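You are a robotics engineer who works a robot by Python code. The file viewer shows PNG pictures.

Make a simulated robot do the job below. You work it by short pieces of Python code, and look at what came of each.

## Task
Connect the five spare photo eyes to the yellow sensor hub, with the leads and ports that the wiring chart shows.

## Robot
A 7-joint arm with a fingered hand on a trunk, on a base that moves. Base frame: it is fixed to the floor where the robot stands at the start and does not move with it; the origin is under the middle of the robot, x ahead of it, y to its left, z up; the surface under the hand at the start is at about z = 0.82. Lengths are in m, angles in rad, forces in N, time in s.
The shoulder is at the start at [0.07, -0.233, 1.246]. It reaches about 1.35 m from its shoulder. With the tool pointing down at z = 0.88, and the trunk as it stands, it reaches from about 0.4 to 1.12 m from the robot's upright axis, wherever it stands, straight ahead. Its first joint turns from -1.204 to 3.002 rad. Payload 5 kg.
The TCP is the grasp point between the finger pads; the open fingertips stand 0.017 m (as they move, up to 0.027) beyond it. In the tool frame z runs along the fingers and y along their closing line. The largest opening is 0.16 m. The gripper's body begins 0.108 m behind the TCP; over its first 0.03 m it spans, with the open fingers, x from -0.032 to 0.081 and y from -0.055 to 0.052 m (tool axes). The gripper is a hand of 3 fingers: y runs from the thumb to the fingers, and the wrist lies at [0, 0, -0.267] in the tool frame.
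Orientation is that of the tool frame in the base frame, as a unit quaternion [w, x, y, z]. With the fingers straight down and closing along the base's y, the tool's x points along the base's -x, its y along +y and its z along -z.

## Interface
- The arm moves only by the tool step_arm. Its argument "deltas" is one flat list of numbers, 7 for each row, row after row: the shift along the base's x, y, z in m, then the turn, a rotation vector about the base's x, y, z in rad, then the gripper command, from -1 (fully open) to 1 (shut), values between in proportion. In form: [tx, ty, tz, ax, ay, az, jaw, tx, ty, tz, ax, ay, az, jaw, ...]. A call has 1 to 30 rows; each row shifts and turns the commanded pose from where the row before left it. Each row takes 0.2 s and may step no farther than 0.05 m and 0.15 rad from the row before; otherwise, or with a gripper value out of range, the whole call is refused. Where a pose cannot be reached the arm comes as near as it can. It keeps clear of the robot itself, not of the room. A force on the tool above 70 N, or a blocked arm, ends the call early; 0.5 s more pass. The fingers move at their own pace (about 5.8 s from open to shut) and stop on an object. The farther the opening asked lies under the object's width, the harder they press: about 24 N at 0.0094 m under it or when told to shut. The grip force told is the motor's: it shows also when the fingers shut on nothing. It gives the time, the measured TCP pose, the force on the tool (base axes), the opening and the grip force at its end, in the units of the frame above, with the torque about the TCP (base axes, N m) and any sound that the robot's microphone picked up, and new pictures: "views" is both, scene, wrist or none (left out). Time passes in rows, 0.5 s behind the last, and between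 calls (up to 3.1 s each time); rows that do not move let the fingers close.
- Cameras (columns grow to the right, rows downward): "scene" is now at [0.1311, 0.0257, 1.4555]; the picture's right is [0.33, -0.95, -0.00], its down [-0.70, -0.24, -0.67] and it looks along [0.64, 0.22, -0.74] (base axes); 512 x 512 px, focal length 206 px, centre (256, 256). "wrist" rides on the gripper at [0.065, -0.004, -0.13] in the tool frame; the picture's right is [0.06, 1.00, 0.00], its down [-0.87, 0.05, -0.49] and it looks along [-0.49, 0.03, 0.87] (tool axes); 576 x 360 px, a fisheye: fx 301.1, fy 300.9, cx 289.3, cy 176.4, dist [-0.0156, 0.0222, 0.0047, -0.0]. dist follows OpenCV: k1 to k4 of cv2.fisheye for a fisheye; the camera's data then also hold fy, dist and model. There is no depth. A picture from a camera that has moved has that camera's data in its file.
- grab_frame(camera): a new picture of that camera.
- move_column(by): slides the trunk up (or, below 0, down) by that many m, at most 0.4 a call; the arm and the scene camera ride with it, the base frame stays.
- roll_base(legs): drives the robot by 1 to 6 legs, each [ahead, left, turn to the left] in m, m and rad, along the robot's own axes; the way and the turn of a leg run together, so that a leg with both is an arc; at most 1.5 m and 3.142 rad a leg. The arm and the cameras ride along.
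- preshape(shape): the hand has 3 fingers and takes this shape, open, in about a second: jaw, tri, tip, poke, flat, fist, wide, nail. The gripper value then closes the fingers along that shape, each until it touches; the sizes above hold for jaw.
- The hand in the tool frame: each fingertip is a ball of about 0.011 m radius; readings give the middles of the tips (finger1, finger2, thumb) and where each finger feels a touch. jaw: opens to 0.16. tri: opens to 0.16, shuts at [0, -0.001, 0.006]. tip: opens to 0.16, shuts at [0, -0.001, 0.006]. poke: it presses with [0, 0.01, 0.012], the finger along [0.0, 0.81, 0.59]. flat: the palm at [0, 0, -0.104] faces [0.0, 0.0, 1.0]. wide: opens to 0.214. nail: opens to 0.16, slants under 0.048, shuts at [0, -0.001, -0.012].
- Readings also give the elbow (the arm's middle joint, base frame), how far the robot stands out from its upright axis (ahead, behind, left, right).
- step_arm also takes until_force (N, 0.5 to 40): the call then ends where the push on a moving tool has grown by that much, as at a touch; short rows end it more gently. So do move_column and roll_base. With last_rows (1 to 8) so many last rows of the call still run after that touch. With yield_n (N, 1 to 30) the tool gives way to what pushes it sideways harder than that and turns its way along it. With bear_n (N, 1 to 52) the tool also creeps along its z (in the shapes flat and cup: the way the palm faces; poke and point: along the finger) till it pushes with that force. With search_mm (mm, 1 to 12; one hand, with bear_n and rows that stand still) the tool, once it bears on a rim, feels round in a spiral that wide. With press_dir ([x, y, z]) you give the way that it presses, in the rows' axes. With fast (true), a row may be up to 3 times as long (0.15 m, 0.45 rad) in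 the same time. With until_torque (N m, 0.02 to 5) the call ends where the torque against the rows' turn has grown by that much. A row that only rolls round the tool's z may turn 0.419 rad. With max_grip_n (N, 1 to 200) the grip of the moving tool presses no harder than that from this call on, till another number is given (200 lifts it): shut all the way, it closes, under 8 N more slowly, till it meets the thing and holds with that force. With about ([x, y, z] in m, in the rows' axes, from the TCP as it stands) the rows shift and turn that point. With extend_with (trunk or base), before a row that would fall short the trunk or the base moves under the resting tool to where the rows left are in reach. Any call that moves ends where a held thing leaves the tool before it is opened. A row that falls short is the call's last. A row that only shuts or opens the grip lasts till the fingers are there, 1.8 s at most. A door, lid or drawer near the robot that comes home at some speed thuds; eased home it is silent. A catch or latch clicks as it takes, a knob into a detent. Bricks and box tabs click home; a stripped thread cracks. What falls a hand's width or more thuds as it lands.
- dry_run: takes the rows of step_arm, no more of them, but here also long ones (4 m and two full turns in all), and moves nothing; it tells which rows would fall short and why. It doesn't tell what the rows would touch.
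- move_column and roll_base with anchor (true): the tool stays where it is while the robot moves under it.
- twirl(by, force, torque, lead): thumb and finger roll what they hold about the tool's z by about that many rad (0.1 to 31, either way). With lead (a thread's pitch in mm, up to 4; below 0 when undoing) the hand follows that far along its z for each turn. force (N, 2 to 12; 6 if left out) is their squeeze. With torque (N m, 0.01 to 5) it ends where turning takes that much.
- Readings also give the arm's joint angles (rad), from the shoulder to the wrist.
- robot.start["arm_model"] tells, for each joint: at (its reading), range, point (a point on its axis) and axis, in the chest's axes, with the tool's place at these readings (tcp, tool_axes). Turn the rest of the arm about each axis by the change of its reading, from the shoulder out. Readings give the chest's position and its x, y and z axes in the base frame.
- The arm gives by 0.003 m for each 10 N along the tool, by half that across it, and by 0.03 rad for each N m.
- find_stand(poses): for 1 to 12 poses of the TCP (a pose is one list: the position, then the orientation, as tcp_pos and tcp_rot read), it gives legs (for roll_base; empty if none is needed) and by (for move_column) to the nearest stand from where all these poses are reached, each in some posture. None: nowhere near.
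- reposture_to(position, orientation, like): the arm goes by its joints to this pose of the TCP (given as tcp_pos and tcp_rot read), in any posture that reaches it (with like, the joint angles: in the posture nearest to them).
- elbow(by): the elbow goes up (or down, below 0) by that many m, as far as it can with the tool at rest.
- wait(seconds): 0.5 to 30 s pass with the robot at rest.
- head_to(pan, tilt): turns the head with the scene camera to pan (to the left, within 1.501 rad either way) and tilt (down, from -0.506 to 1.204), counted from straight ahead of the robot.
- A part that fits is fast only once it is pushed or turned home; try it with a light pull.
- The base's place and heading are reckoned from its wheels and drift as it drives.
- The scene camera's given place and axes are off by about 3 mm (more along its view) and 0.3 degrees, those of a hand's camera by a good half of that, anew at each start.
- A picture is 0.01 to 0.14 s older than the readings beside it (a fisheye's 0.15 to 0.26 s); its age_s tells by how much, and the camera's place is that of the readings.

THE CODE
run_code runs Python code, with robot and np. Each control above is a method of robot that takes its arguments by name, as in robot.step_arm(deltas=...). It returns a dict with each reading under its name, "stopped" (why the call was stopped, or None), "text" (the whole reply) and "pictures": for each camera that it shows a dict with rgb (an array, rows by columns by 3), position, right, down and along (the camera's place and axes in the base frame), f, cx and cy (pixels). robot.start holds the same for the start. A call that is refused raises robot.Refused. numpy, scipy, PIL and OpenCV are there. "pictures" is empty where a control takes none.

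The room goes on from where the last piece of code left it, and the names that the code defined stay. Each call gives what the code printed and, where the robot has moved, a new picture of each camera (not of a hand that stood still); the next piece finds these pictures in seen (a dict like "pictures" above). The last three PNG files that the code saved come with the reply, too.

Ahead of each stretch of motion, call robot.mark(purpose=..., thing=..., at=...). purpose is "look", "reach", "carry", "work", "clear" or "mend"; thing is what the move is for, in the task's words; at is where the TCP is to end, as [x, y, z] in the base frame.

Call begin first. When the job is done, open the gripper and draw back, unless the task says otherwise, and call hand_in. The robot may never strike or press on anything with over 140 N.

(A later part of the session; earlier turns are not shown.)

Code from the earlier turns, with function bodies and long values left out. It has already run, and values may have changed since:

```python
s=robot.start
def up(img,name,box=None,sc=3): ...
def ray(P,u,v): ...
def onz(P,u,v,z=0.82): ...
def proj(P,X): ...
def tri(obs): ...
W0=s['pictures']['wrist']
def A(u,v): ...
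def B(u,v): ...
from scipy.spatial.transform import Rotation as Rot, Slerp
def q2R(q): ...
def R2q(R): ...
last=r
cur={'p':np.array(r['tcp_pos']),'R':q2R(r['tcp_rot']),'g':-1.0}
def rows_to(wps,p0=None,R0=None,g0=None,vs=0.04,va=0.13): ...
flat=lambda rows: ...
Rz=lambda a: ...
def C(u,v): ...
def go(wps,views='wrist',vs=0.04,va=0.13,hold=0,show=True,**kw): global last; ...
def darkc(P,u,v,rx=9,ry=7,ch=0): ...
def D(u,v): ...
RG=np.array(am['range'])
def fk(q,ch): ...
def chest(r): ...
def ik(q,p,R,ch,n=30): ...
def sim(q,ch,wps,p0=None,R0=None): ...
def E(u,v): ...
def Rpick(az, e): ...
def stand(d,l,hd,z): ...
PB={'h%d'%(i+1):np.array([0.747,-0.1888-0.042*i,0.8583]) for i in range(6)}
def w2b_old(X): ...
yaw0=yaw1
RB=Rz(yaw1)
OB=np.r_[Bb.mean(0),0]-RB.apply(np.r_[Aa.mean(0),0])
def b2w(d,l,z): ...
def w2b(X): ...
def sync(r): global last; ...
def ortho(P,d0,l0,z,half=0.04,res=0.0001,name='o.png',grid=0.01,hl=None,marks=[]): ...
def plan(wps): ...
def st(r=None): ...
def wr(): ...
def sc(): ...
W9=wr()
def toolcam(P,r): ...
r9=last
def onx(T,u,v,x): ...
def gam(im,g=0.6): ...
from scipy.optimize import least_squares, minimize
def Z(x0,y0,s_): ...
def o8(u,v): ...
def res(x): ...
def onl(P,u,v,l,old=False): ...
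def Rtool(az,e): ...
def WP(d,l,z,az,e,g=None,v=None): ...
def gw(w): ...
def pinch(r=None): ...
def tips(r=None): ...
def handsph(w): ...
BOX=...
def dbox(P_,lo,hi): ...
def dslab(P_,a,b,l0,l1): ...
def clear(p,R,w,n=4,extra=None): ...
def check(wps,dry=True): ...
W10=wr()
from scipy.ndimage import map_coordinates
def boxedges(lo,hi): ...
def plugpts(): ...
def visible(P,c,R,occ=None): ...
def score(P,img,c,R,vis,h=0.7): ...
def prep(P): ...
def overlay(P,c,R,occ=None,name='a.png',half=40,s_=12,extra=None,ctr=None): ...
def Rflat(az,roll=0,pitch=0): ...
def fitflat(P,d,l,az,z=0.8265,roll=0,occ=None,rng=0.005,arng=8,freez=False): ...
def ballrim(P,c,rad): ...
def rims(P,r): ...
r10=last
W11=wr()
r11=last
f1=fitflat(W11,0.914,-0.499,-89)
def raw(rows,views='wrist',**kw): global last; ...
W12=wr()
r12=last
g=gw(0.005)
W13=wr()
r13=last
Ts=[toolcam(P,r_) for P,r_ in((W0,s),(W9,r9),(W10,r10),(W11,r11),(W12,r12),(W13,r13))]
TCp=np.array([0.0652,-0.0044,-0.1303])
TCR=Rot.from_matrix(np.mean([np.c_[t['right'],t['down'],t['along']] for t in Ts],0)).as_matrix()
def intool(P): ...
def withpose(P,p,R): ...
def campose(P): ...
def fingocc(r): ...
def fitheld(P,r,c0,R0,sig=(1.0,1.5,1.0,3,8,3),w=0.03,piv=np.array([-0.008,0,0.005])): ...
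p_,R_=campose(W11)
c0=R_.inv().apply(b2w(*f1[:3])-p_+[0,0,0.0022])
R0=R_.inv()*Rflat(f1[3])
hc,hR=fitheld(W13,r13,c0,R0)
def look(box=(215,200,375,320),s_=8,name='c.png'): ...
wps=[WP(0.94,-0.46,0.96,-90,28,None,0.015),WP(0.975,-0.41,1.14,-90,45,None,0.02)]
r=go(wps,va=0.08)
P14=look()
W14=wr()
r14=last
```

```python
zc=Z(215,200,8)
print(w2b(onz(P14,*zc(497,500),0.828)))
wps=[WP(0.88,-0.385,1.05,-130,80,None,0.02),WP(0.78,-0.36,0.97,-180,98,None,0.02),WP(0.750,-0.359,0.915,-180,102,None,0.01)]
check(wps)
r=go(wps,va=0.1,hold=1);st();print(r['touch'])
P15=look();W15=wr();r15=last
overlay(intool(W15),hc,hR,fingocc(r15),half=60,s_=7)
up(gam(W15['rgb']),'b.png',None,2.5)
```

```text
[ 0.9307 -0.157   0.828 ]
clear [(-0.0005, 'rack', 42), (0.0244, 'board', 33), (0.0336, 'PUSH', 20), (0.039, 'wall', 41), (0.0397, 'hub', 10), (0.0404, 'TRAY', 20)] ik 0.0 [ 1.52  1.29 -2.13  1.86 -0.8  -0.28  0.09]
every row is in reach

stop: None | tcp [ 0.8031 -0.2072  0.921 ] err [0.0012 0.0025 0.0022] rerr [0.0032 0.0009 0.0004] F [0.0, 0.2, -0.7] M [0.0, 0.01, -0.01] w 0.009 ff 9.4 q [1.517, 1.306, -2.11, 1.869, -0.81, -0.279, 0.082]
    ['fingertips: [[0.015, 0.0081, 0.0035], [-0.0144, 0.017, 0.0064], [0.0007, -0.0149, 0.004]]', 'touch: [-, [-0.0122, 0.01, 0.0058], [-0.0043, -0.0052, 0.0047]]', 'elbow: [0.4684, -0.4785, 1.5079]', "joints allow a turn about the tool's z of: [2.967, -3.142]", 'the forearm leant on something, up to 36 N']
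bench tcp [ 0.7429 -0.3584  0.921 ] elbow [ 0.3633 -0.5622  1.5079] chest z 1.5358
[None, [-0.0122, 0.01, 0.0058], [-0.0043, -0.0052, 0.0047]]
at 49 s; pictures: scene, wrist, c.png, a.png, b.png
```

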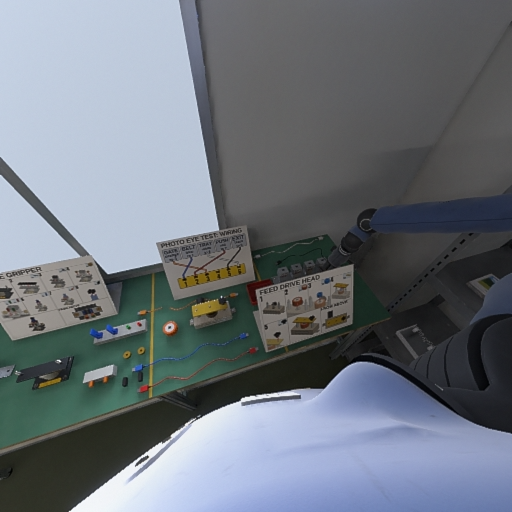

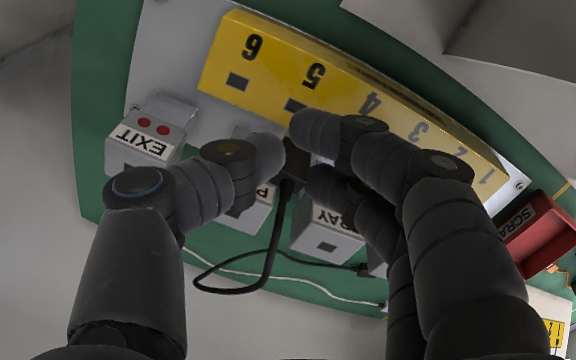

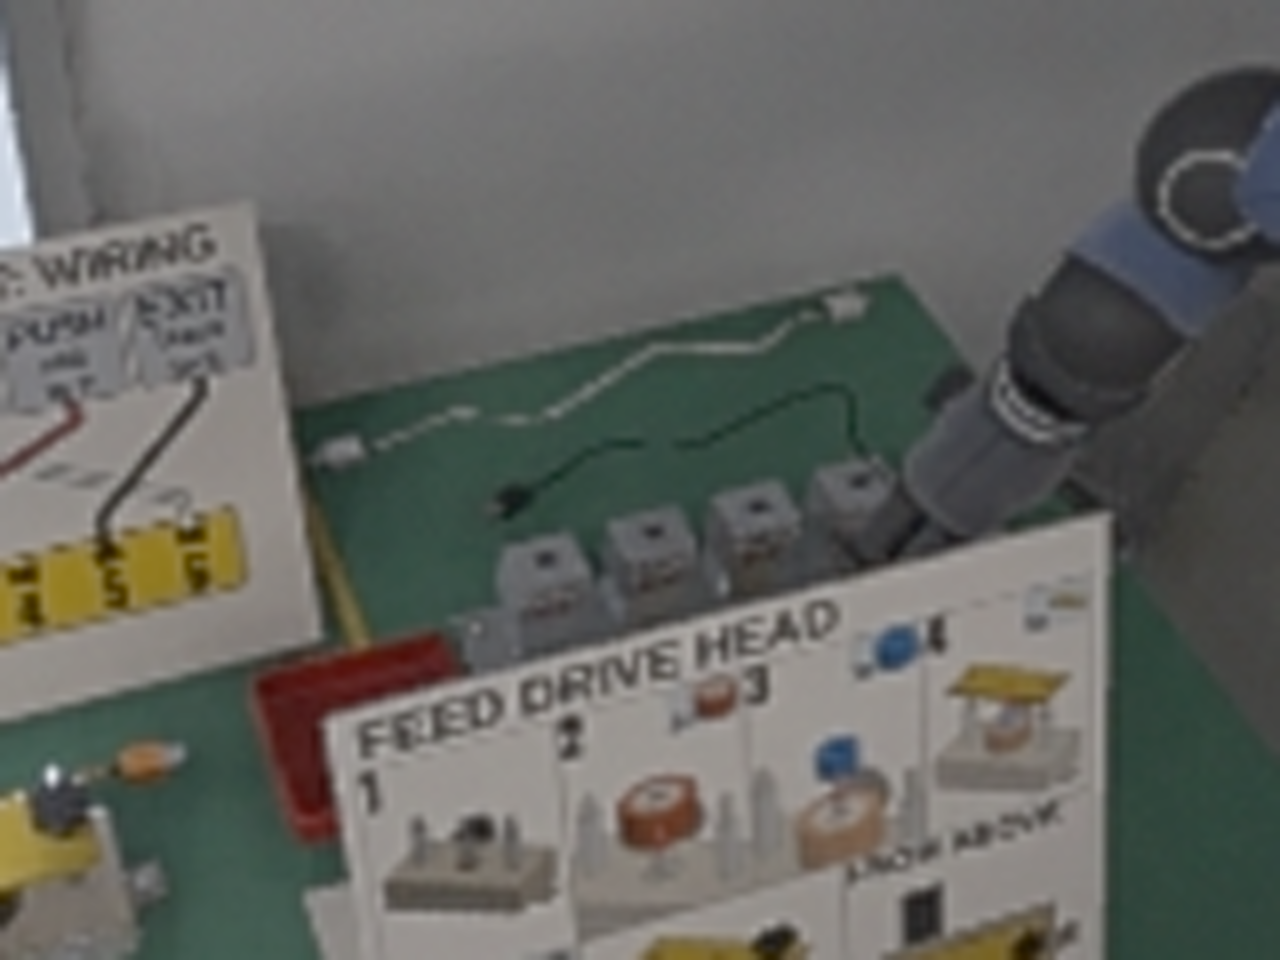

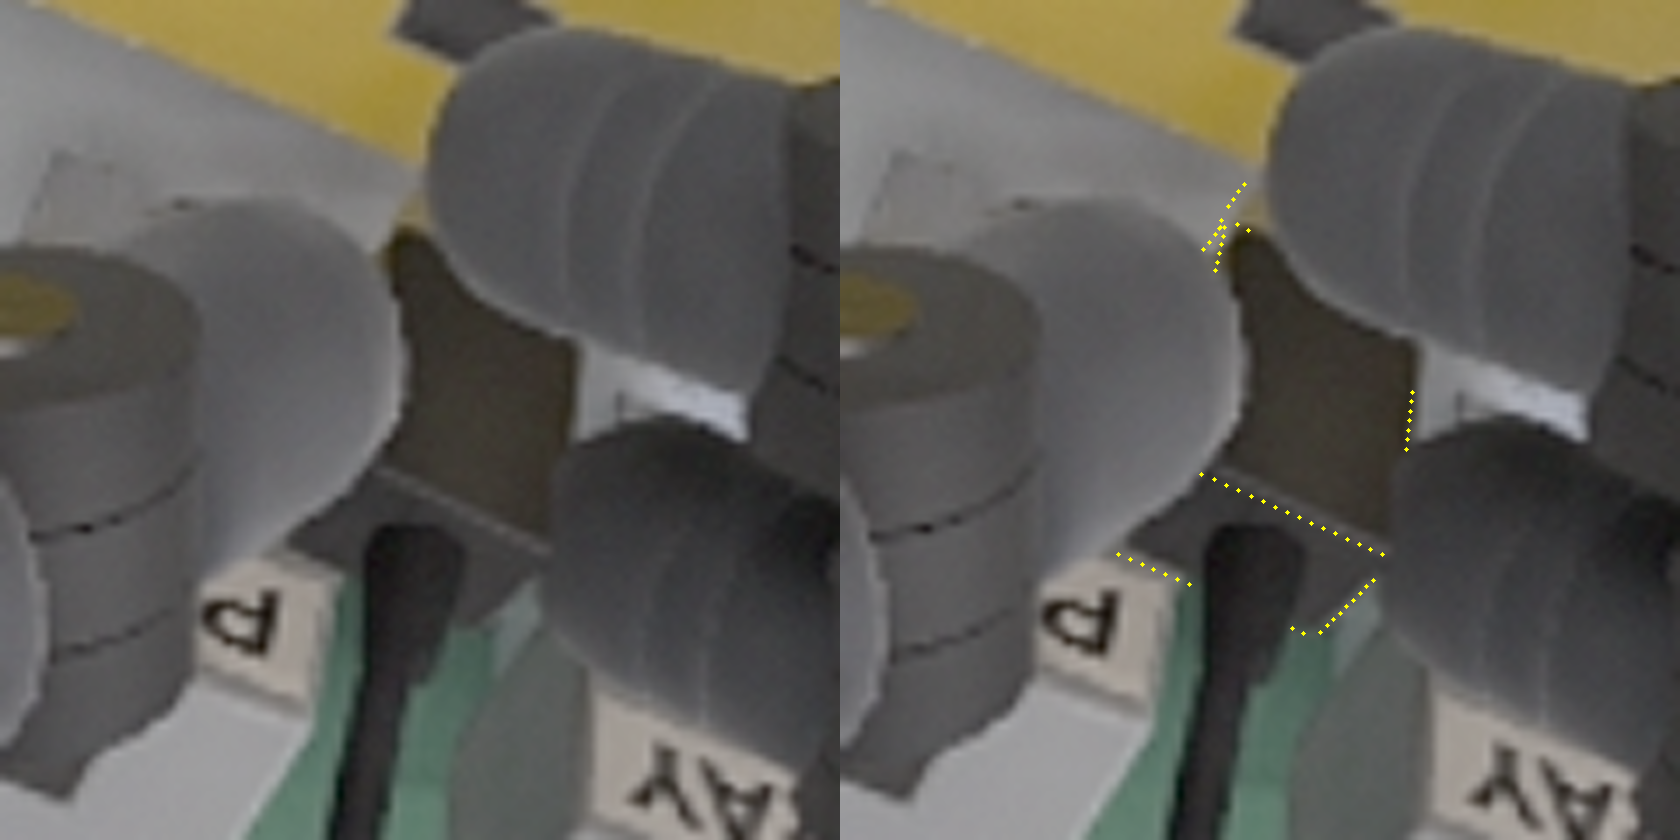

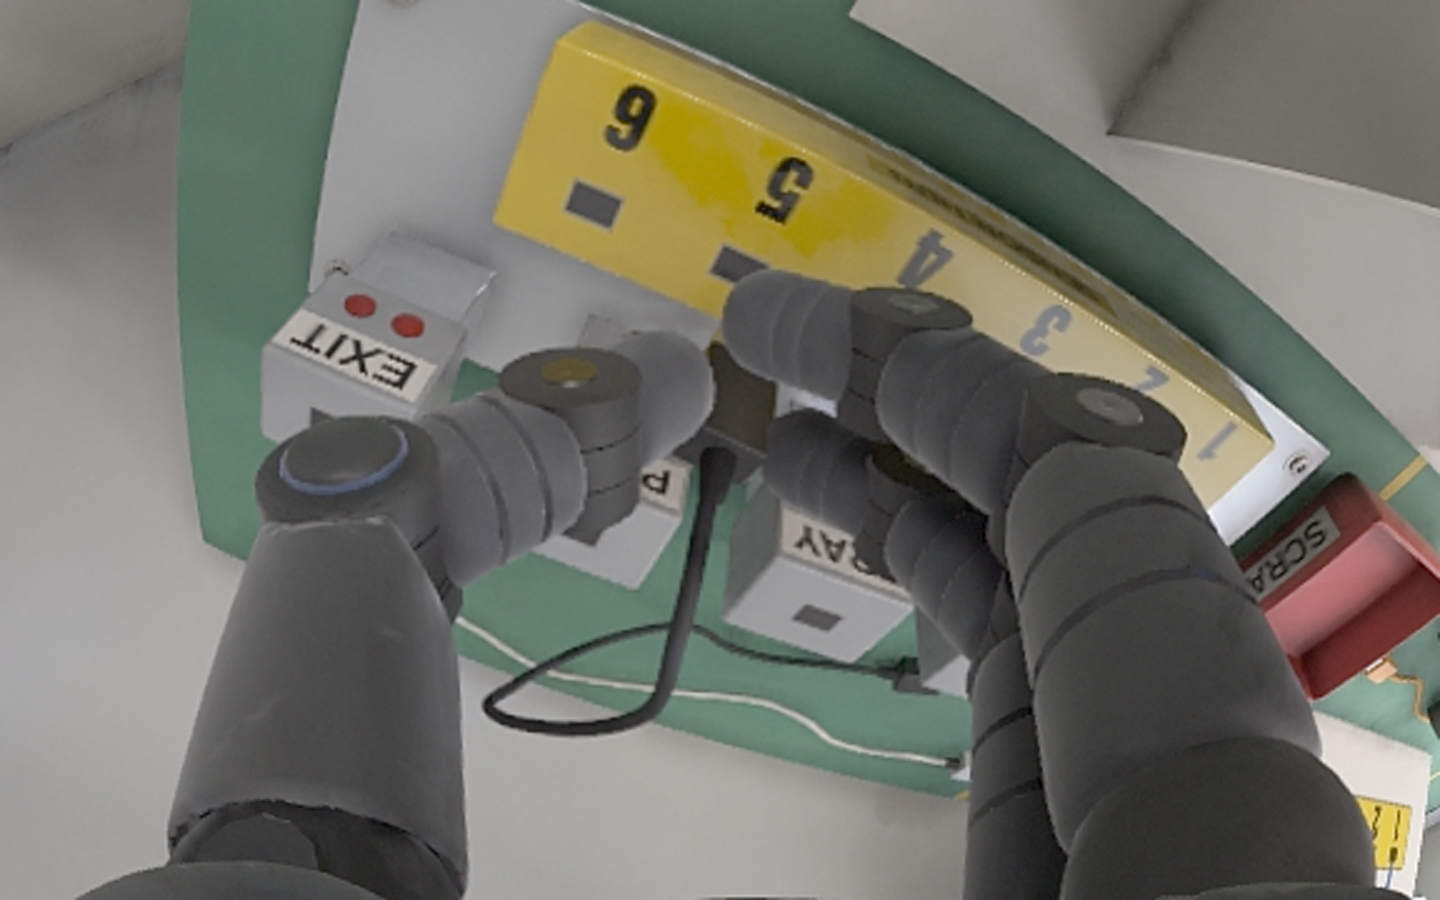

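```python
def swivel(q,ch,p,R,dz):
    q=np.array(q,float);z0=fk(q,ch)[2][3][2]
    for i in range(200):
        t,Rm,pts,axs=fk(q,ch)
        if abs(pts[3][2]-z0)>=abs(dz):break
        J=np.r_[np.cross(axs,t-pts).T,axs.T];n=np.linalg.svd(J)[2][-1]
        if (fk(q+0.01*n,ch)[2][3][2]-pts[3][2])*dz<0:n=-n
        q2,e=ik(q+0.02*n,p,R,ch)
        if (q2<RG[:,0]+0.03).any() or (q2>RG[:,1]-0.03).any():break
        q=q2
    return q
q0=np.array(last['joint angles']);c0_=chest(last)
for dz in (0.03,0.06,0.1,0.15,0.2):
    q=swivel(q0,c0_,cur['p'],cur['R'],dz);print(dz,np.round(q,2),w2b(fk(q,c0_)[2][3]))
print(w2b(c0_[0]))
for stn in [(0.12,0.2,0,1.536),(0.12,0.32,0,1.536),(0.12,0.32,-15,1.536),(0.12,0.40,0,1.536),(0.14,0.36,-10,1.46),(0.14,0.36,0,1.42)]:
    c1=stand(*stn);q=q0.copy()
    for f in np.linspace(0,1,10):
        q,e=ik(q,cur['p'],cur['R'],(c0_[0]*(1-f)+c1[0]*f,Rz(yaw0+f*np.radians(stn[2])).as_matrix()))
    print(stn)
    for n,w in [('h5',WP(0.742,-0.357,0.88,180,102)),('h6',WP(0.742,-0.399,0.88,180,104)),('EXIT',WP(0.81,-0.444,0.925,180,110)),('whL',WP(1.0,-0.07,0.832,90,20))]:
        o=sim(q,c1,[w]);qq=o[-1][0];q2=swivel(qq,c1,w[0],w[1],0.3)
        print('  ',n,round(o[-1][1],3),np.round(w2b(fk(qq,c1)[2][3]),3),'up:',np.round(w2b(fk(q2,c1)[2][3]),3),np.round(q2,2))
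```

```text
0.03 [ 1.72  1.25 -2.38  1.86 -0.72 -0.24  0.13] [ 0.3943 -0.5534  1.5377]
0.06 [ 1.82  1.2  -2.54  1.87 -0.66 -0.22  0.16] [ 0.4115 -0.5457  1.5594]
0.1 [ 1.82  1.2  -2.54  1.87 -0.66 -0.22  0.16] [ 0.4115 -0.5457  1.5594]
0.15 [ 1.82  1.2  -2.54  1.87 -0.66 -0.22  0.16] [ 0.4115 -0.5457  1.5594]
0.2 [ 1.82  1.2  -2.54  1.87 -0.66 -0.22  0.16] [ 0.4115 -0.5457  1.5594]
[0.1222 0.203  1.5358]
(0.12, 0.2, 0, 1.536)
   h5 0.0 [ 0.382 -0.559  1.494] up: [ 0.426 -0.542  1.545] [ 1.73  1.17 -2.53  1.84 -0.59 -0.24  0.15]
   h6 0.0 [ 0.354 -0.568  1.497] up: [ 0.392 -0.556  1.539] [ 1.73  1.24 -2.52  1.8  -0.55 -0.22  0.06]
   EXIT 0.0 [ 0.348 -0.571  1.507] up: [ 0.384 -0.559  1.554] [ 1.81  1.25 -2.53  1.72 -0.51 -0.16 -0.  ]
   whL 0.0 [ 0.638 -0.207  1.252] up: [ 0.605 -0.295  1.27 ] [ 1.02  0.55 -1.84  0.59 -0.18  1.32  1.91]
(0.12, 0.32, 0, 1.536)
   h5 0.0 [ 0.338 -0.453  1.501] up: [ 0.371 -0.444  1.539] [ 1.74  1.28 -2.53  1.67 -0.59 -0.1  -0.04]
   h6 0.0 [ 0.321 -0.458  1.502] up: [ 0.35  -0.451  1.535] [ 1.74  1.32 -2.53  1.62 -0.55 -0.06 -0.11]
   EXIT 0.0 [ 0.327 -0.457  1.508] up: [ 0.355 -0.449  1.545] [ 1.8   1.31 -2.53  1.52 -0.5   0.02 -0.15]
   whL 0.014 [ 0.599 -0.16   1.247] up: [ 0.6   -0.166  1.254] [ 0.99  0.53 -1.88  0.32 -0.14  1.56  1.9 ]
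(0.12, 0.32, -15, 1.536)
   h5 0.0 [ 0.322 -0.445  1.483] up: [ 0.383 -0.42   1.556] [ 1.7   0.87 -2.53  1.58 -0.52 -0.01  0.06]
   h6 0.0 [ 0.305 -0.452  1.483] up: [ 0.361 -0.431  1.549] [ 1.69  0.91 -2.53  1.53 -0.48  0.02 -0.01]
   EXIT 0.0 [ 0.316 -0.448  1.492] up: [ 0.368 -0.427  1.561] [ 1.72  0.9  -2.52  1.42 -0.42  0.09 -0.04]
   whL 0.054 [ 0.551 -0.128  1.235] up: [ 0.553 -0.16   1.263] [ 1.08  0.27 -2.02  0.31 -0.13  1.55  1.95]
(0.12, 0.4, 0, 1.536)
   h5 0.0 [ 0.326 -0.377  1.502] up: [ 0.353 -0.37   1.534] [ 1.73  1.31 -2.52  1.54 -0.58  0.02 -0.15]
   h6 0.0 [ 0.315 -0.379  1.502] up: [ 0.341 -0.374  1.531] [ 1.72  1.33 -2.53  1.47 -0.53  0.07 -0.21]
   EXIT 0.0 [ 0.33  -0.376  1.506] up: [ 0.356 -0.369  1.539] [ 1.76  1.31 -2.52  1.35 -0.47  0.15 -0.23]
   whL 0.045 [ 0.59  -0.101  1.252] up: [ 0.587 -0.113  1.26 ] [ 0.99  0.58 -1.89  0.29 -0.11  1.63  1.91]
(0.14, 0.36, -10, 1.46)
   h5 0.0 [ 0.293 -0.428  1.444] up: [ 0.334 -0.415  1.507] [ 1.86  1.12 -2.52  1.67 -0.68 -0.01 -0.05]
   h6 0.0 [ 0.277 -0.432  1.443] up: [ 0.315 -0.421  1.501] [ 1.86  1.16 -2.53  1.61 -0.64  0.02 -0.12]
   EXIT 0.0 [ 0.293 -0.428  1.45 ] up: [ 0.329 -0.416  1.513] [ 1.89  1.13 -2.53  1.49 -0.57  0.11 -0.16]
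   whL 0.0 [ 0.599 -0.11   1.188] up: [ 0.598 -0.113  1.189] [ 1.07  0.34 -1.98  0.15 -0.03  1.71  2.06]
(0.14, 0.36, 0, 1.42)
   h5 0.0 [ 0.276 -0.431  1.409] up: [ 0.286 -0.43   1.429] [ 2.06  1.48 -2.53  1.75 -0.9  -0.09 -0.16]
   h6 0.0 [ 0.259 -0.433  1.407] up: [ 0.264 -0.433  1.419] [ 2.08  1.52 -2.54  1.69 -0.88 -0.06 -0.25]
   EXIT 0.0 [ 0.277 -0.431  1.412] up: [ 0.286 -0.43   1.434] [ 2.11  1.47 -2.53  1.57 -0.81  0.02 -0.3 ]
   whL 0.0 [ 0.661 -0.117  1.2  ] up: [ 0.593 -0.24   1.243] [ 1.17  0.77 -1.92  0.72 -0.24  1.44  1.89]
at 49 s; pictures: none, as the robot has not moved
```

```python
robot.mark(purpose="mend", thing="elbow off the rack", at=list(cur['p']))
r=robot.roll_base(legs=[[0.0,0.11,0.0]],anchor=True);print(r['text']);sync(r);st();print(pinch())
W16=wr();r16=last
up(gam(W16['rgb']),'b.png',None,2.5)
```

```text
t: 51.4
tcp_pos: [0.8, -0.2085, 0.9219]
tcp_rot: [0.105, -0.284, 0.953, -0.008]
wrist_force: [0.1, -0.6, -0.3]
moment: [0.0, 0.01, 0.04]
width: 0.0085
finger_force: 9.5
shape: tip
fingertips: [[0.015, 0.0081, 0.0035], [-0.0144, 0.017, 0.0064], [0.0007, -0.0149, 0.004]]
touch: [-, [-0.012, 0.0111, 0.0059], [-0.0037, -0.0053, 0.0046]]
joint angles: [1.52, 1.386, -2.1, 1.723, -0.796, -0.157, -0.099]
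elbow: [0.4061, -0.3892, 1.5129]
the forearm leant on something, up to 26 N
trunk travel left (down, up): [-0.927, 0.013]
robot x, y, heading: [0.0577, 0.3373, 0.193]
stands out: [0.655, 0.28, 0.28, 0.869]
chest position: [0.0656, 0.3305, 1.5375]
chest axes: [[0.982, 0.189, -0.0027], [-0.189, 0.982, 0.006], [0.0038, -0.0054, 1.0]]
head pan, tilt: [-0.3, 0.85]
bench tcp [ 0.7396 -0.3591  0.9219] elbow [ 0.3188 -0.4628  1.5129] chest z 1.5375
[ 0.7483 -0.3574  0.9182]
at 51 s; pictures: scene, wrist, b.png
```

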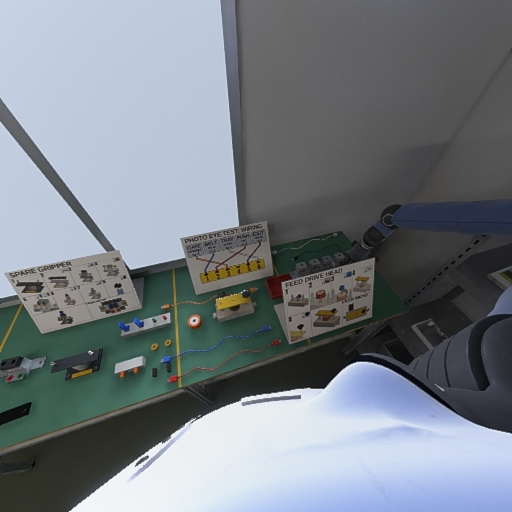

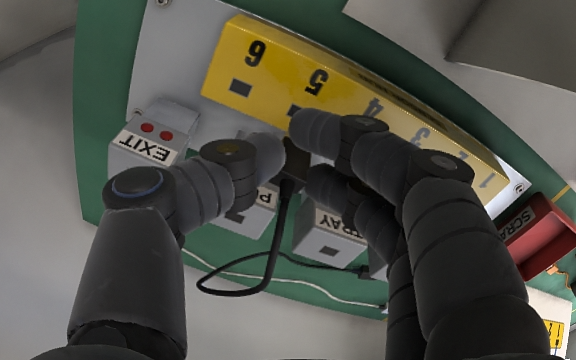

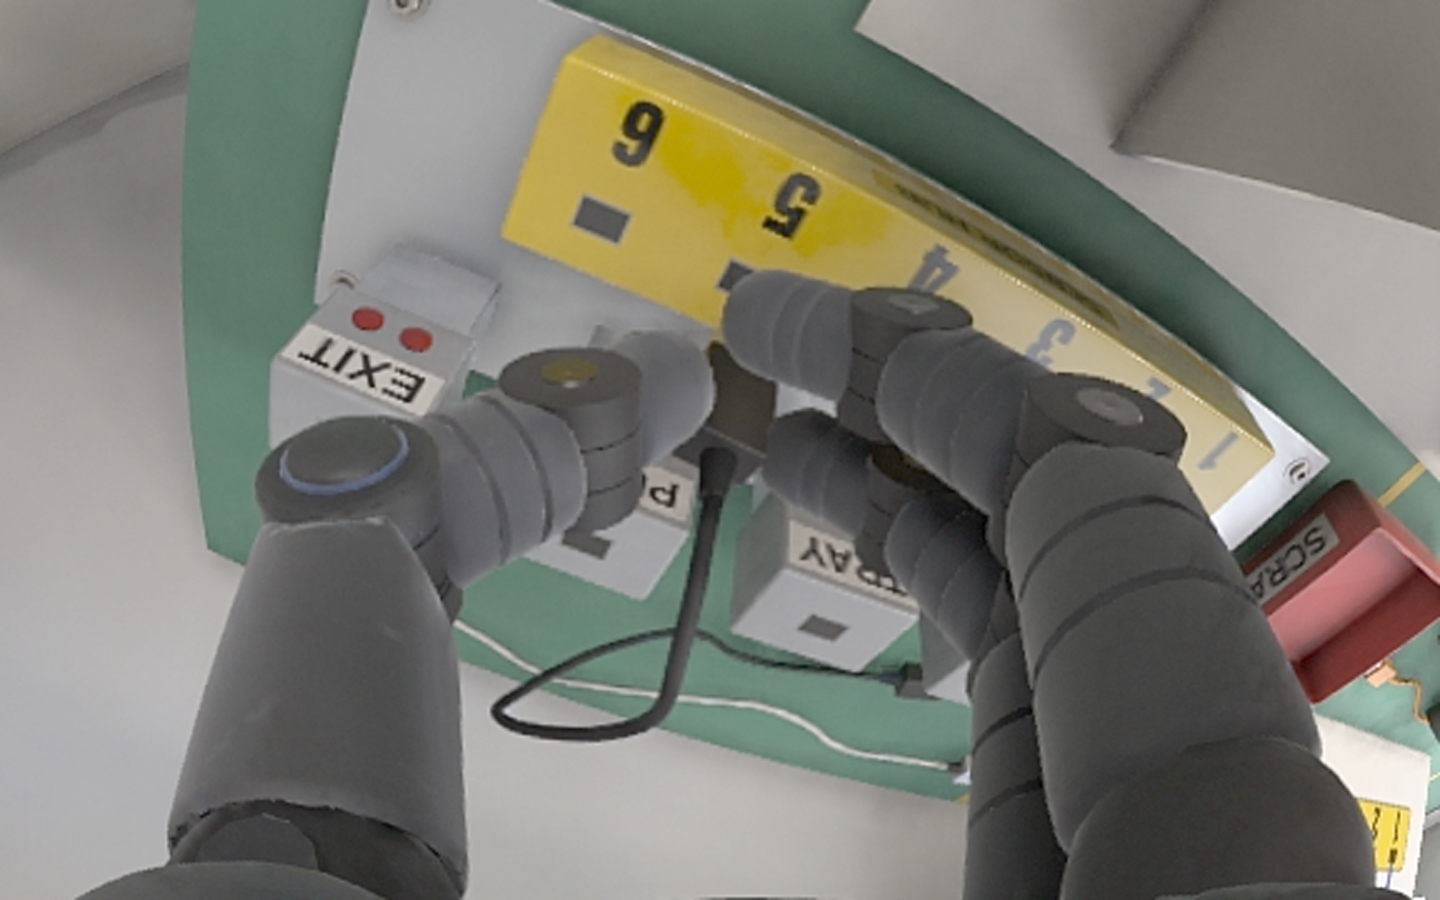

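```python
BOX['rack']=((-0.6,-1.05,0),(0.54,-0.62,1.61))
def rect(k,hd=0.0047,hl=0.0067,n=8):
    c=PB[k];o=[];nn=[]
    for t in np.linspace(-0.8,0.8,n):
        for a,b,nv in((hd,t*hl,(1,0,0)),(-hd,t*hl,(-1,0,0)),(t*hd,hl,(0,1,0)),(t*hd,-hl,(0,-1,0))):o.append(c+[a,b,0]);nn.append(nv)
    return np.array(o),np.array(nn,float)
def reg(P,k,x0=(0,0),rng=0.007):
    img=255*(P['rgb'][:,:,0]/255.)**0.6;X,N=rect(k)
    def f(x):
        Y=X+[x[0]*1e-3,x[1]*1e-3,0];v=[map_coordinates(img,proj(P,RB.apply(Y+s_*N*0.0006)+OB).T[::-1],order=1,mode='nearest') for s_ in(1,-1)]
        dv=v[0]-v[1];return -(np.sign(dv)*np.sqrt(np.abs(dv))).mean()
    g=min((f((a,b)),a,b) for a in (x0[0]+np.arange(-rng,rng,0.0005))*1e3 for b in (x0[1]+np.arange(-rng,rng,0.0005))*1e3)
    x=np.array(g[1:]);o=minimize(f,x,method='Nelder-Mead',options=dict(initial_simplex=np.r_[[x],x+0.3*np.eye(2)]))
    return np.r_[o.x*1e-3,-o.fun]
for P in (W15,W16): print([ (k,reg(P,k)) for k in('h6','TRAY')])
hc,hR=fitheld(W16,r16,hc,hR,sig=(0.7,0.7,0.7,2,4,2))
def held(P):
    p,R=campose(P);c=w2b(p+R.apply(hc));Rp=RB.inv()*R*hR
    print('tip',c+Rp.apply([0.025,0,0]),'axis',Rp.apply([1,0,0]),'wide',Rp.apply([0,1,0]));return c+Rp.apply([0.025,0,0]),Rp
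held(W16);print(campose(W16)[0]-cur['p'])
overlay(intool(W16),hc,hR,fingocc(r16),half=45,s_=9)
print(hR.inv().apply(np.array(r16['touch'][1:])-hc))
```

```text
[('h6', array([-0.0016, -0.0023,  7.8467])), ('TRAY', array([-0.0035, -0.0032,  6.1475]))]
[('h6', array([0.0007, 0.0007, 8.1269])), ('TRAY', array([0.0006, 0.0013, 6.2228]))]
-6.381 [ 1.  -0.4  0.3 -0.1  2.9 -2.2] tip [-0.0026  0.0037  0.0406]
-6.362 [ 1.  -0.6  0.3 -0.4  2.1 -1.4] tip [-0.0021  0.0037  0.0406]
-6.325 [ 1.  -0.3  0.3 -0.4  3.  -2.3] tip [-0.0027  0.0037  0.0406]
tip [ 0.7506 -0.3546  0.8819] axis [-0.1102 -0.0033 -0.9939] wide [-0.0711 -0.9974  0.0112]
[ 0.0016  0.0002 -0.0005]
[[-0.0098 -0.0097  0.006 ]
 [-0.0105  0.0087  0.0065]]
at 51 s; pictures: a.png
```

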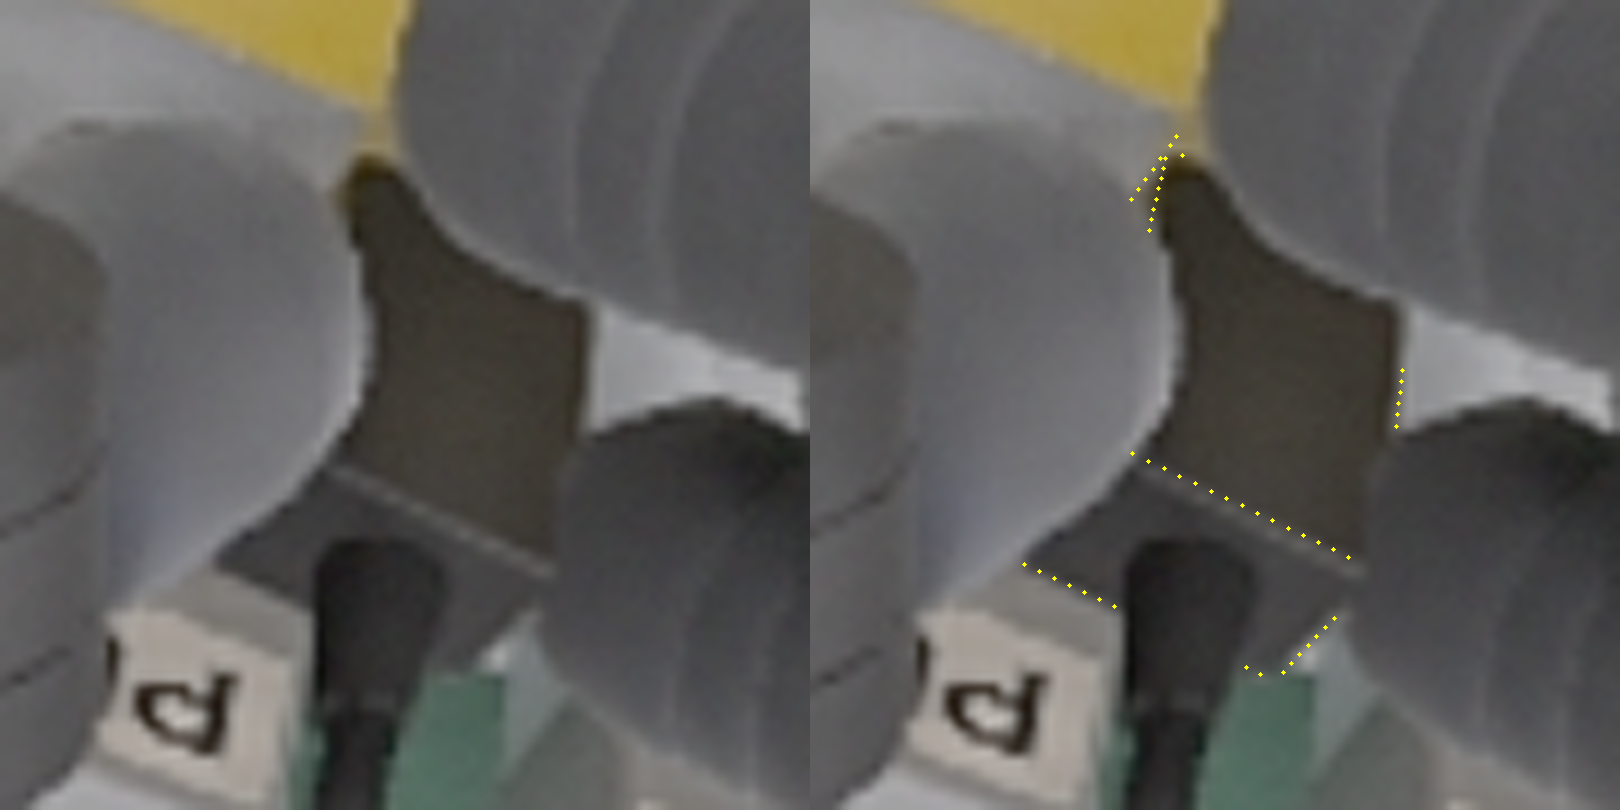

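```python
OB=OB+RB.apply([0.0006,0.0008,0])
hc=hc+[0.0003,-0.0001,-0.0006];hR=hR*Rot.from_rotvec(np.radians([0,-1,0.3]))
tipT=lambda:hc+hR.apply([0.025,0,0])
def about(): return [float(x) for x in cur['R'].apply(tipT())]
def tipnow(): return w2b(cur['p']+cur['R'].apply(tipT()))
tp,Rp=held(W16);dl=PB['h5']+[0,0,0.005]-tp;print(dl)
robot.mark(purpose="work", thing="black lead's plug into hub port 5", at=list(cur['p']+RB.apply(dl+[-0.004,0,-0.017])))
g=cur['g']
rows=[list(dl/4)+[0,0,np.radians(3.8)/4,g]]*4+[[0,0,0,0,0,0,g]]+[[0,0,-0.001,0,0,0,g]]*10
r=raw(rows,about=about(),until_force=3);print(tipnow())
W17=wr();r17=last;held(W17);print(reg(W17,'h6'))
overlay(intool(W17),hc,hR,fingocc(r17),half=45,s_=9)
```

```text
tip [ 0.7492 -0.3557  0.8825] axis [-0.1279 -0.0073 -0.9918] wide [-0.0705 -0.9974  0.0164]
[-0.0022 -0.0011 -0.0192]
wrist_force: [0.5, 1.0, 1.7] | moment: [0.0, 0.0, 0.02] | width: 0.0087 | finger_force: 10.6 | fingertips: [[0.015, 0.0081, 0.0035], [-0.0144, 0.017, 0.0064], [0.0007, -0.0149, 0.004]] | touch: [-, [-0.0119, 0.01, 0.0054], [-0.0043, -0.007, 0.0045]] | joint angles: [1.473, 1.367, -2.108, 1.688, -0.731, -0.138, -0.18]
pinch [ 0.7462 -0.3593  0.8888] Fb [0.6785 0.8886 1.7   ]
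[ 0.746  -0.3565  0.8536]
tip [ 0.7459 -0.3566  0.8533] axis [-0.1225 -0.0141 -0.9924] wide [-0.003  -0.9999  0.0145]
[-0.0019 -0.0008  7.6884]
at 55 s; pictures: scene, wrist, a.png
```

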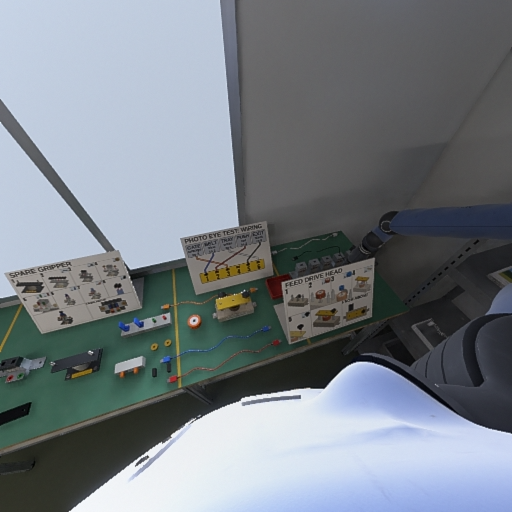

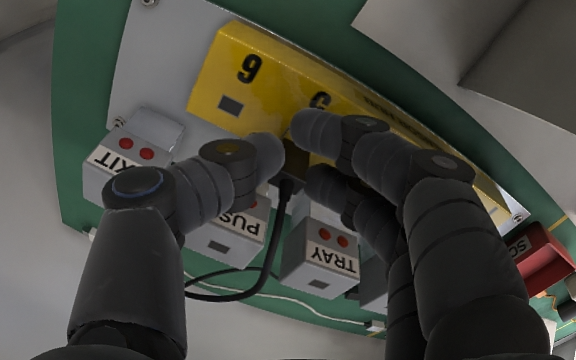

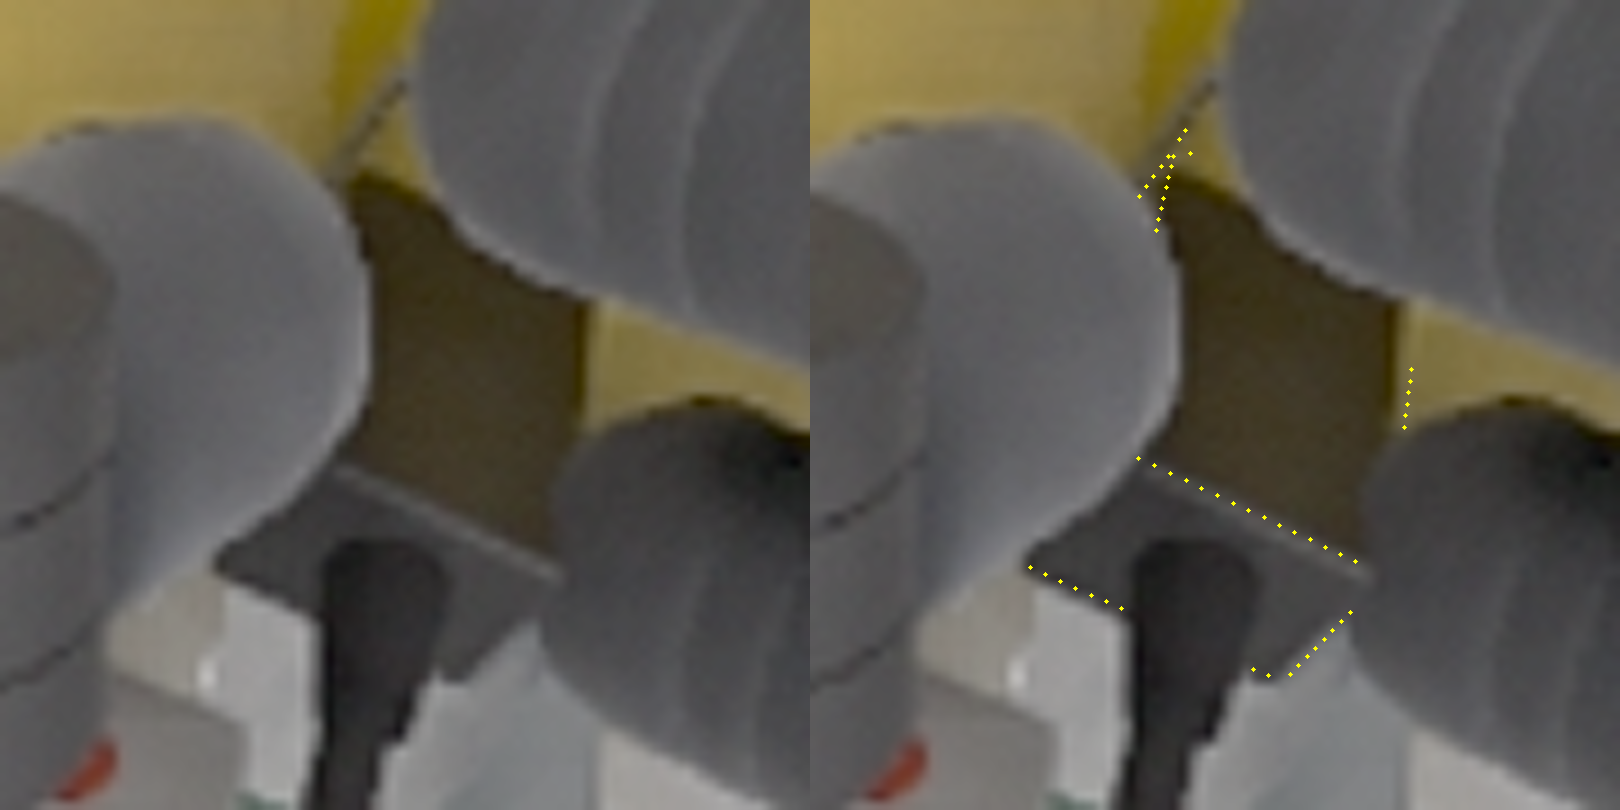

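```python
rows=[[-0.001,0,-0.0005,0,0,0,g]]*3+[[-0.0001,0,-0.001,0,0,0,g]]*7+[[0,0,0,0,0,0,g]]*2
r=raw(rows,until_force=8);print(tipnow())
W18=wr();r18=last;held(W18);print(reg(W18,'h6'))
def seated(k,dz=0,off=(0,0)): return b2w(*(PB[k]+[off[0],off[1],0.013+dz])),RB*Rot.from_matrix(np.array([[0,0,-1],[0,-1,0],[-1,0,0]]).T)
o=reg(W18,'h6')
overlay(W18,*seated('h5',0,o),half=45,s_=9)
```

```text
wrist_force: [-0.7, 0.2, 7.9] | mean force: [0.02, -0.17, 7.72] | moment: [0.06, -0.07, 0.01] | width: 0.0096 | finger_force: 9.9 | fingertips: [[0.015, 0.0081, 0.0035], [-0.0144, 0.017, 0.0064], [0.0007, -0.0149, 0.004]] | touch: [-, [-0.012, 0.0099, 0.0059], [-0.0037, -0.0072, 0.0041]] | joint angles: [1.457, 1.363, -2.11, 1.682, -0.71, -0.138, -0.183]
pinch [ 0.7428 -0.3599  0.8811] Fb [-0.6501  0.3276  7.9   ]
[ 0.7427 -0.3571  0.846 ]
tip [ 0.7433 -0.3579  0.8465] axis [-0.1217 -0.0126 -0.9925] wide [-0.0038 -0.9999  0.0132]
[-0.0012 -0.0022  7.5879]
at 57 s; pictures: scene, wrist, a.png
```

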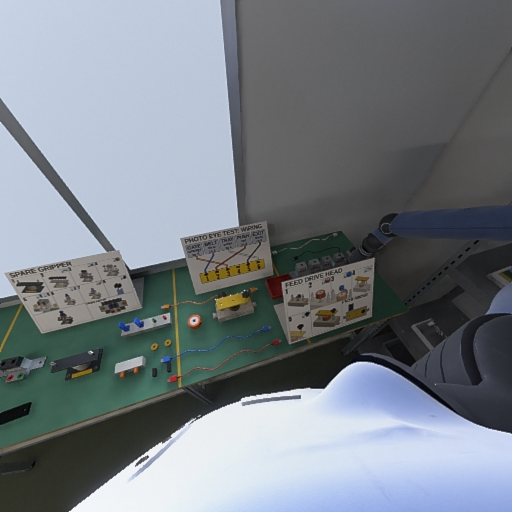

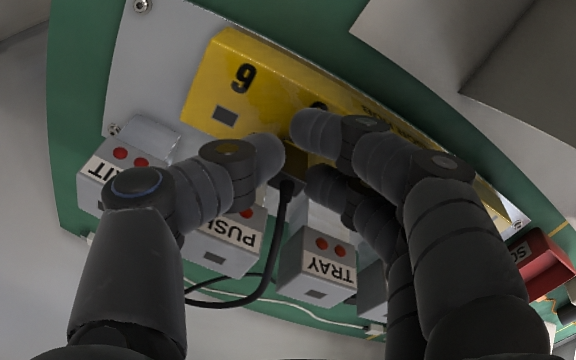

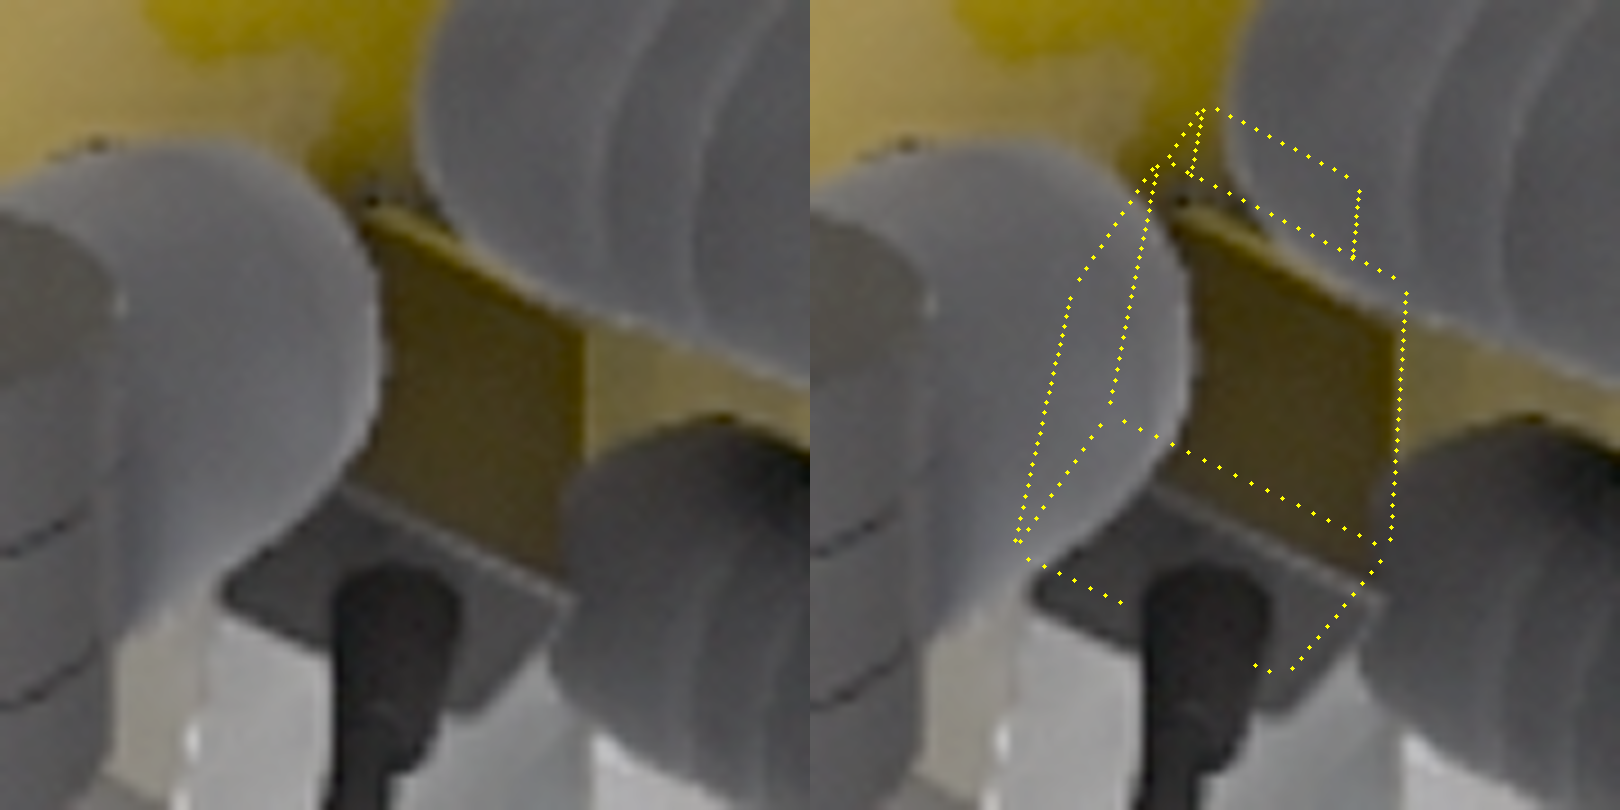

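```python
rows=[[0,-0.0005,0,0,0,0,g]]*2+[[0,0,-0.0007,0,0,0,g]]*7+[[0,0,0,0,0,0,g]]*2
r=raw(rows,until_force=12,max_grip_n=17);print(tipnow())
W19=wr();r19=last;o=reg(W19,'h6');print(o)
overlay(W19,*seated('h5',0,o),half=45,s_=9)
```

```text
wrist_force: [-0.5, 0.2, 7.8] | mean force: [-0.95, 0.78, 8.63] | moment: [0.08, -0.08, 0.03] | width: 0.0096 | finger_force: 11.6 | fingertips: [[0.0155, 0.008, 0.0033], [-0.0144, 0.017, 0.0064], [0.0007, -0.0149, 0.004]] | touch: [-, [-0.0122, 0.0104, 0.0058], [-0.004, -0.0056, 0.0044]] | joint angles: [1.449, 1.361, -2.11, 1.676, -0.702, -0.134, -0.187] | heard: snap
pinch [ 0.7429 -0.3597  0.8788] Fb [-0.4537  0.2901  7.8   ]
[ 0.7428 -0.3569  0.8437]
[-0.0025 -0.0032  7.3486]
at 60 s; pictures: scene, wrist, a.png
```

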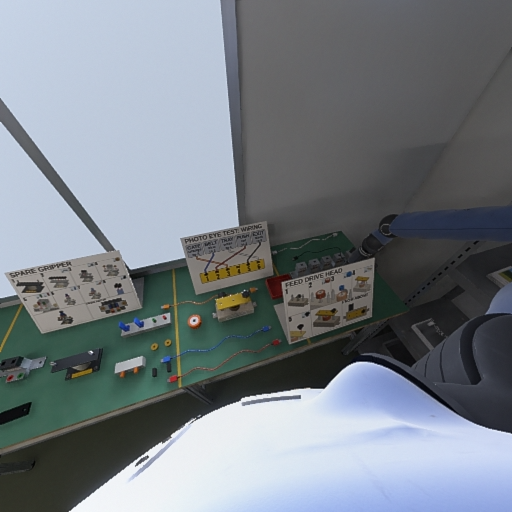

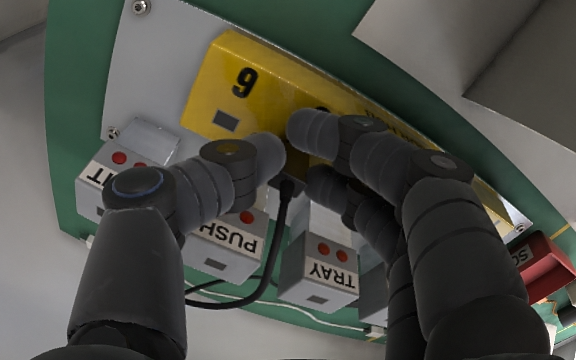

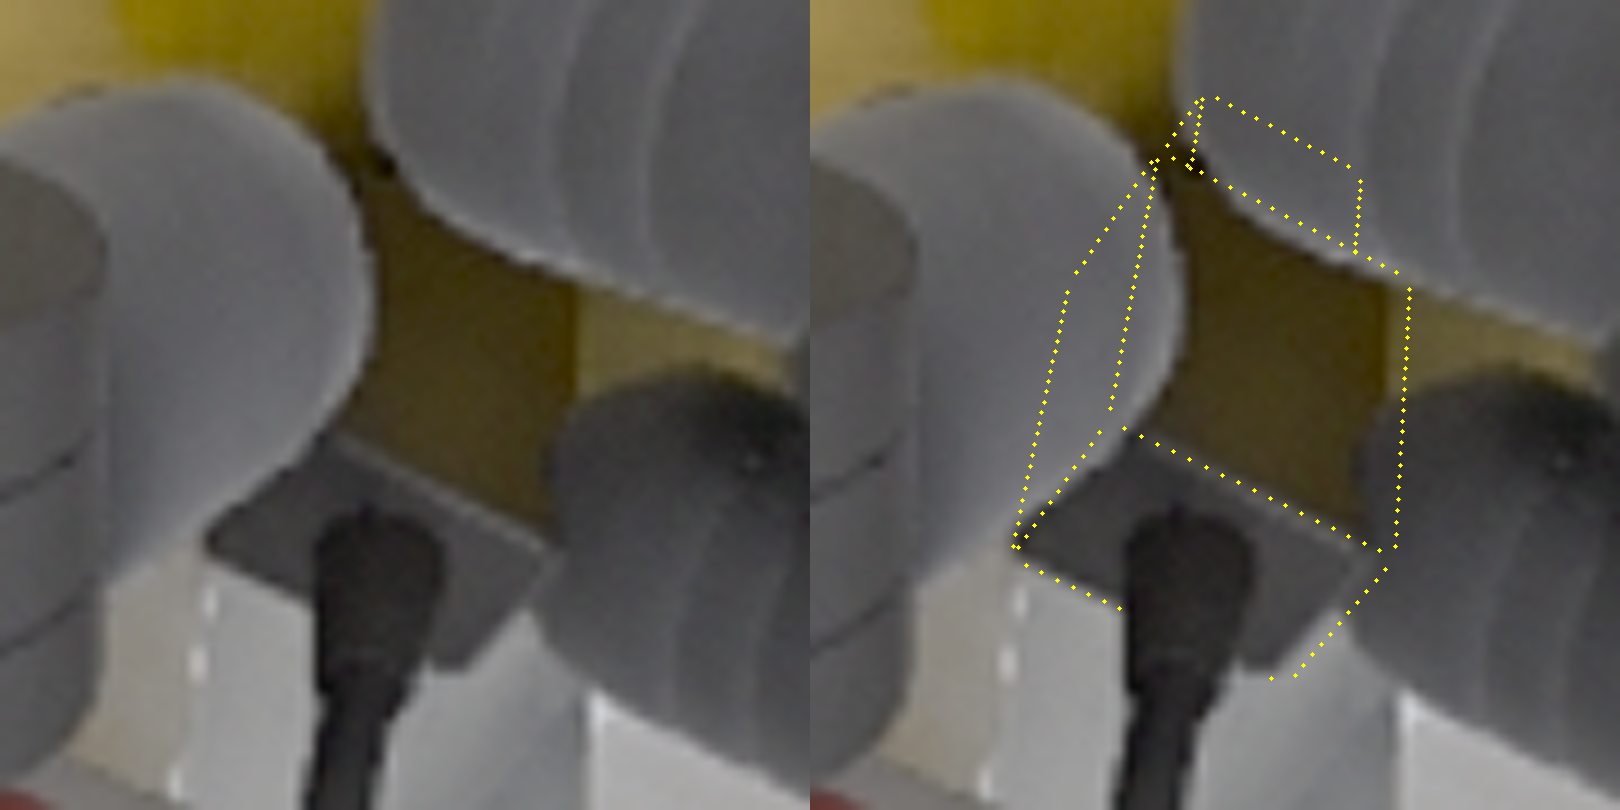

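```python
r=raw([[0,0,0.001,0,0,0,g]]*4+[[0,0,0,0,0,0,g]]*3)
```

```text
wrist_force: [2.9, 0.5, 0.8] | mean force: [1.35, 1.63, 0.44] | moment: [0.04, -0.06, 0.02] | width: 0.0091 | finger_force: 10.5 | fingertips: [[0.0155, 0.008, 0.0033], [-0.0144, 0.017, 0.0064], [0.0007, -0.0149, 0.004]] | touch: [-, [-0.0126, 0.0102, 0.0065], [-0.0036, -0.0058, 0.0043]] | joint angles: [1.45, 1.363, -2.107, 1.679, -0.71, -0.138, -0.185]
pinch [ 0.7433 -0.3611  0.8798] Fb [ 2.9423 -0.0521  0.8   ]
at 61 s; pictures: scene, wrist
```

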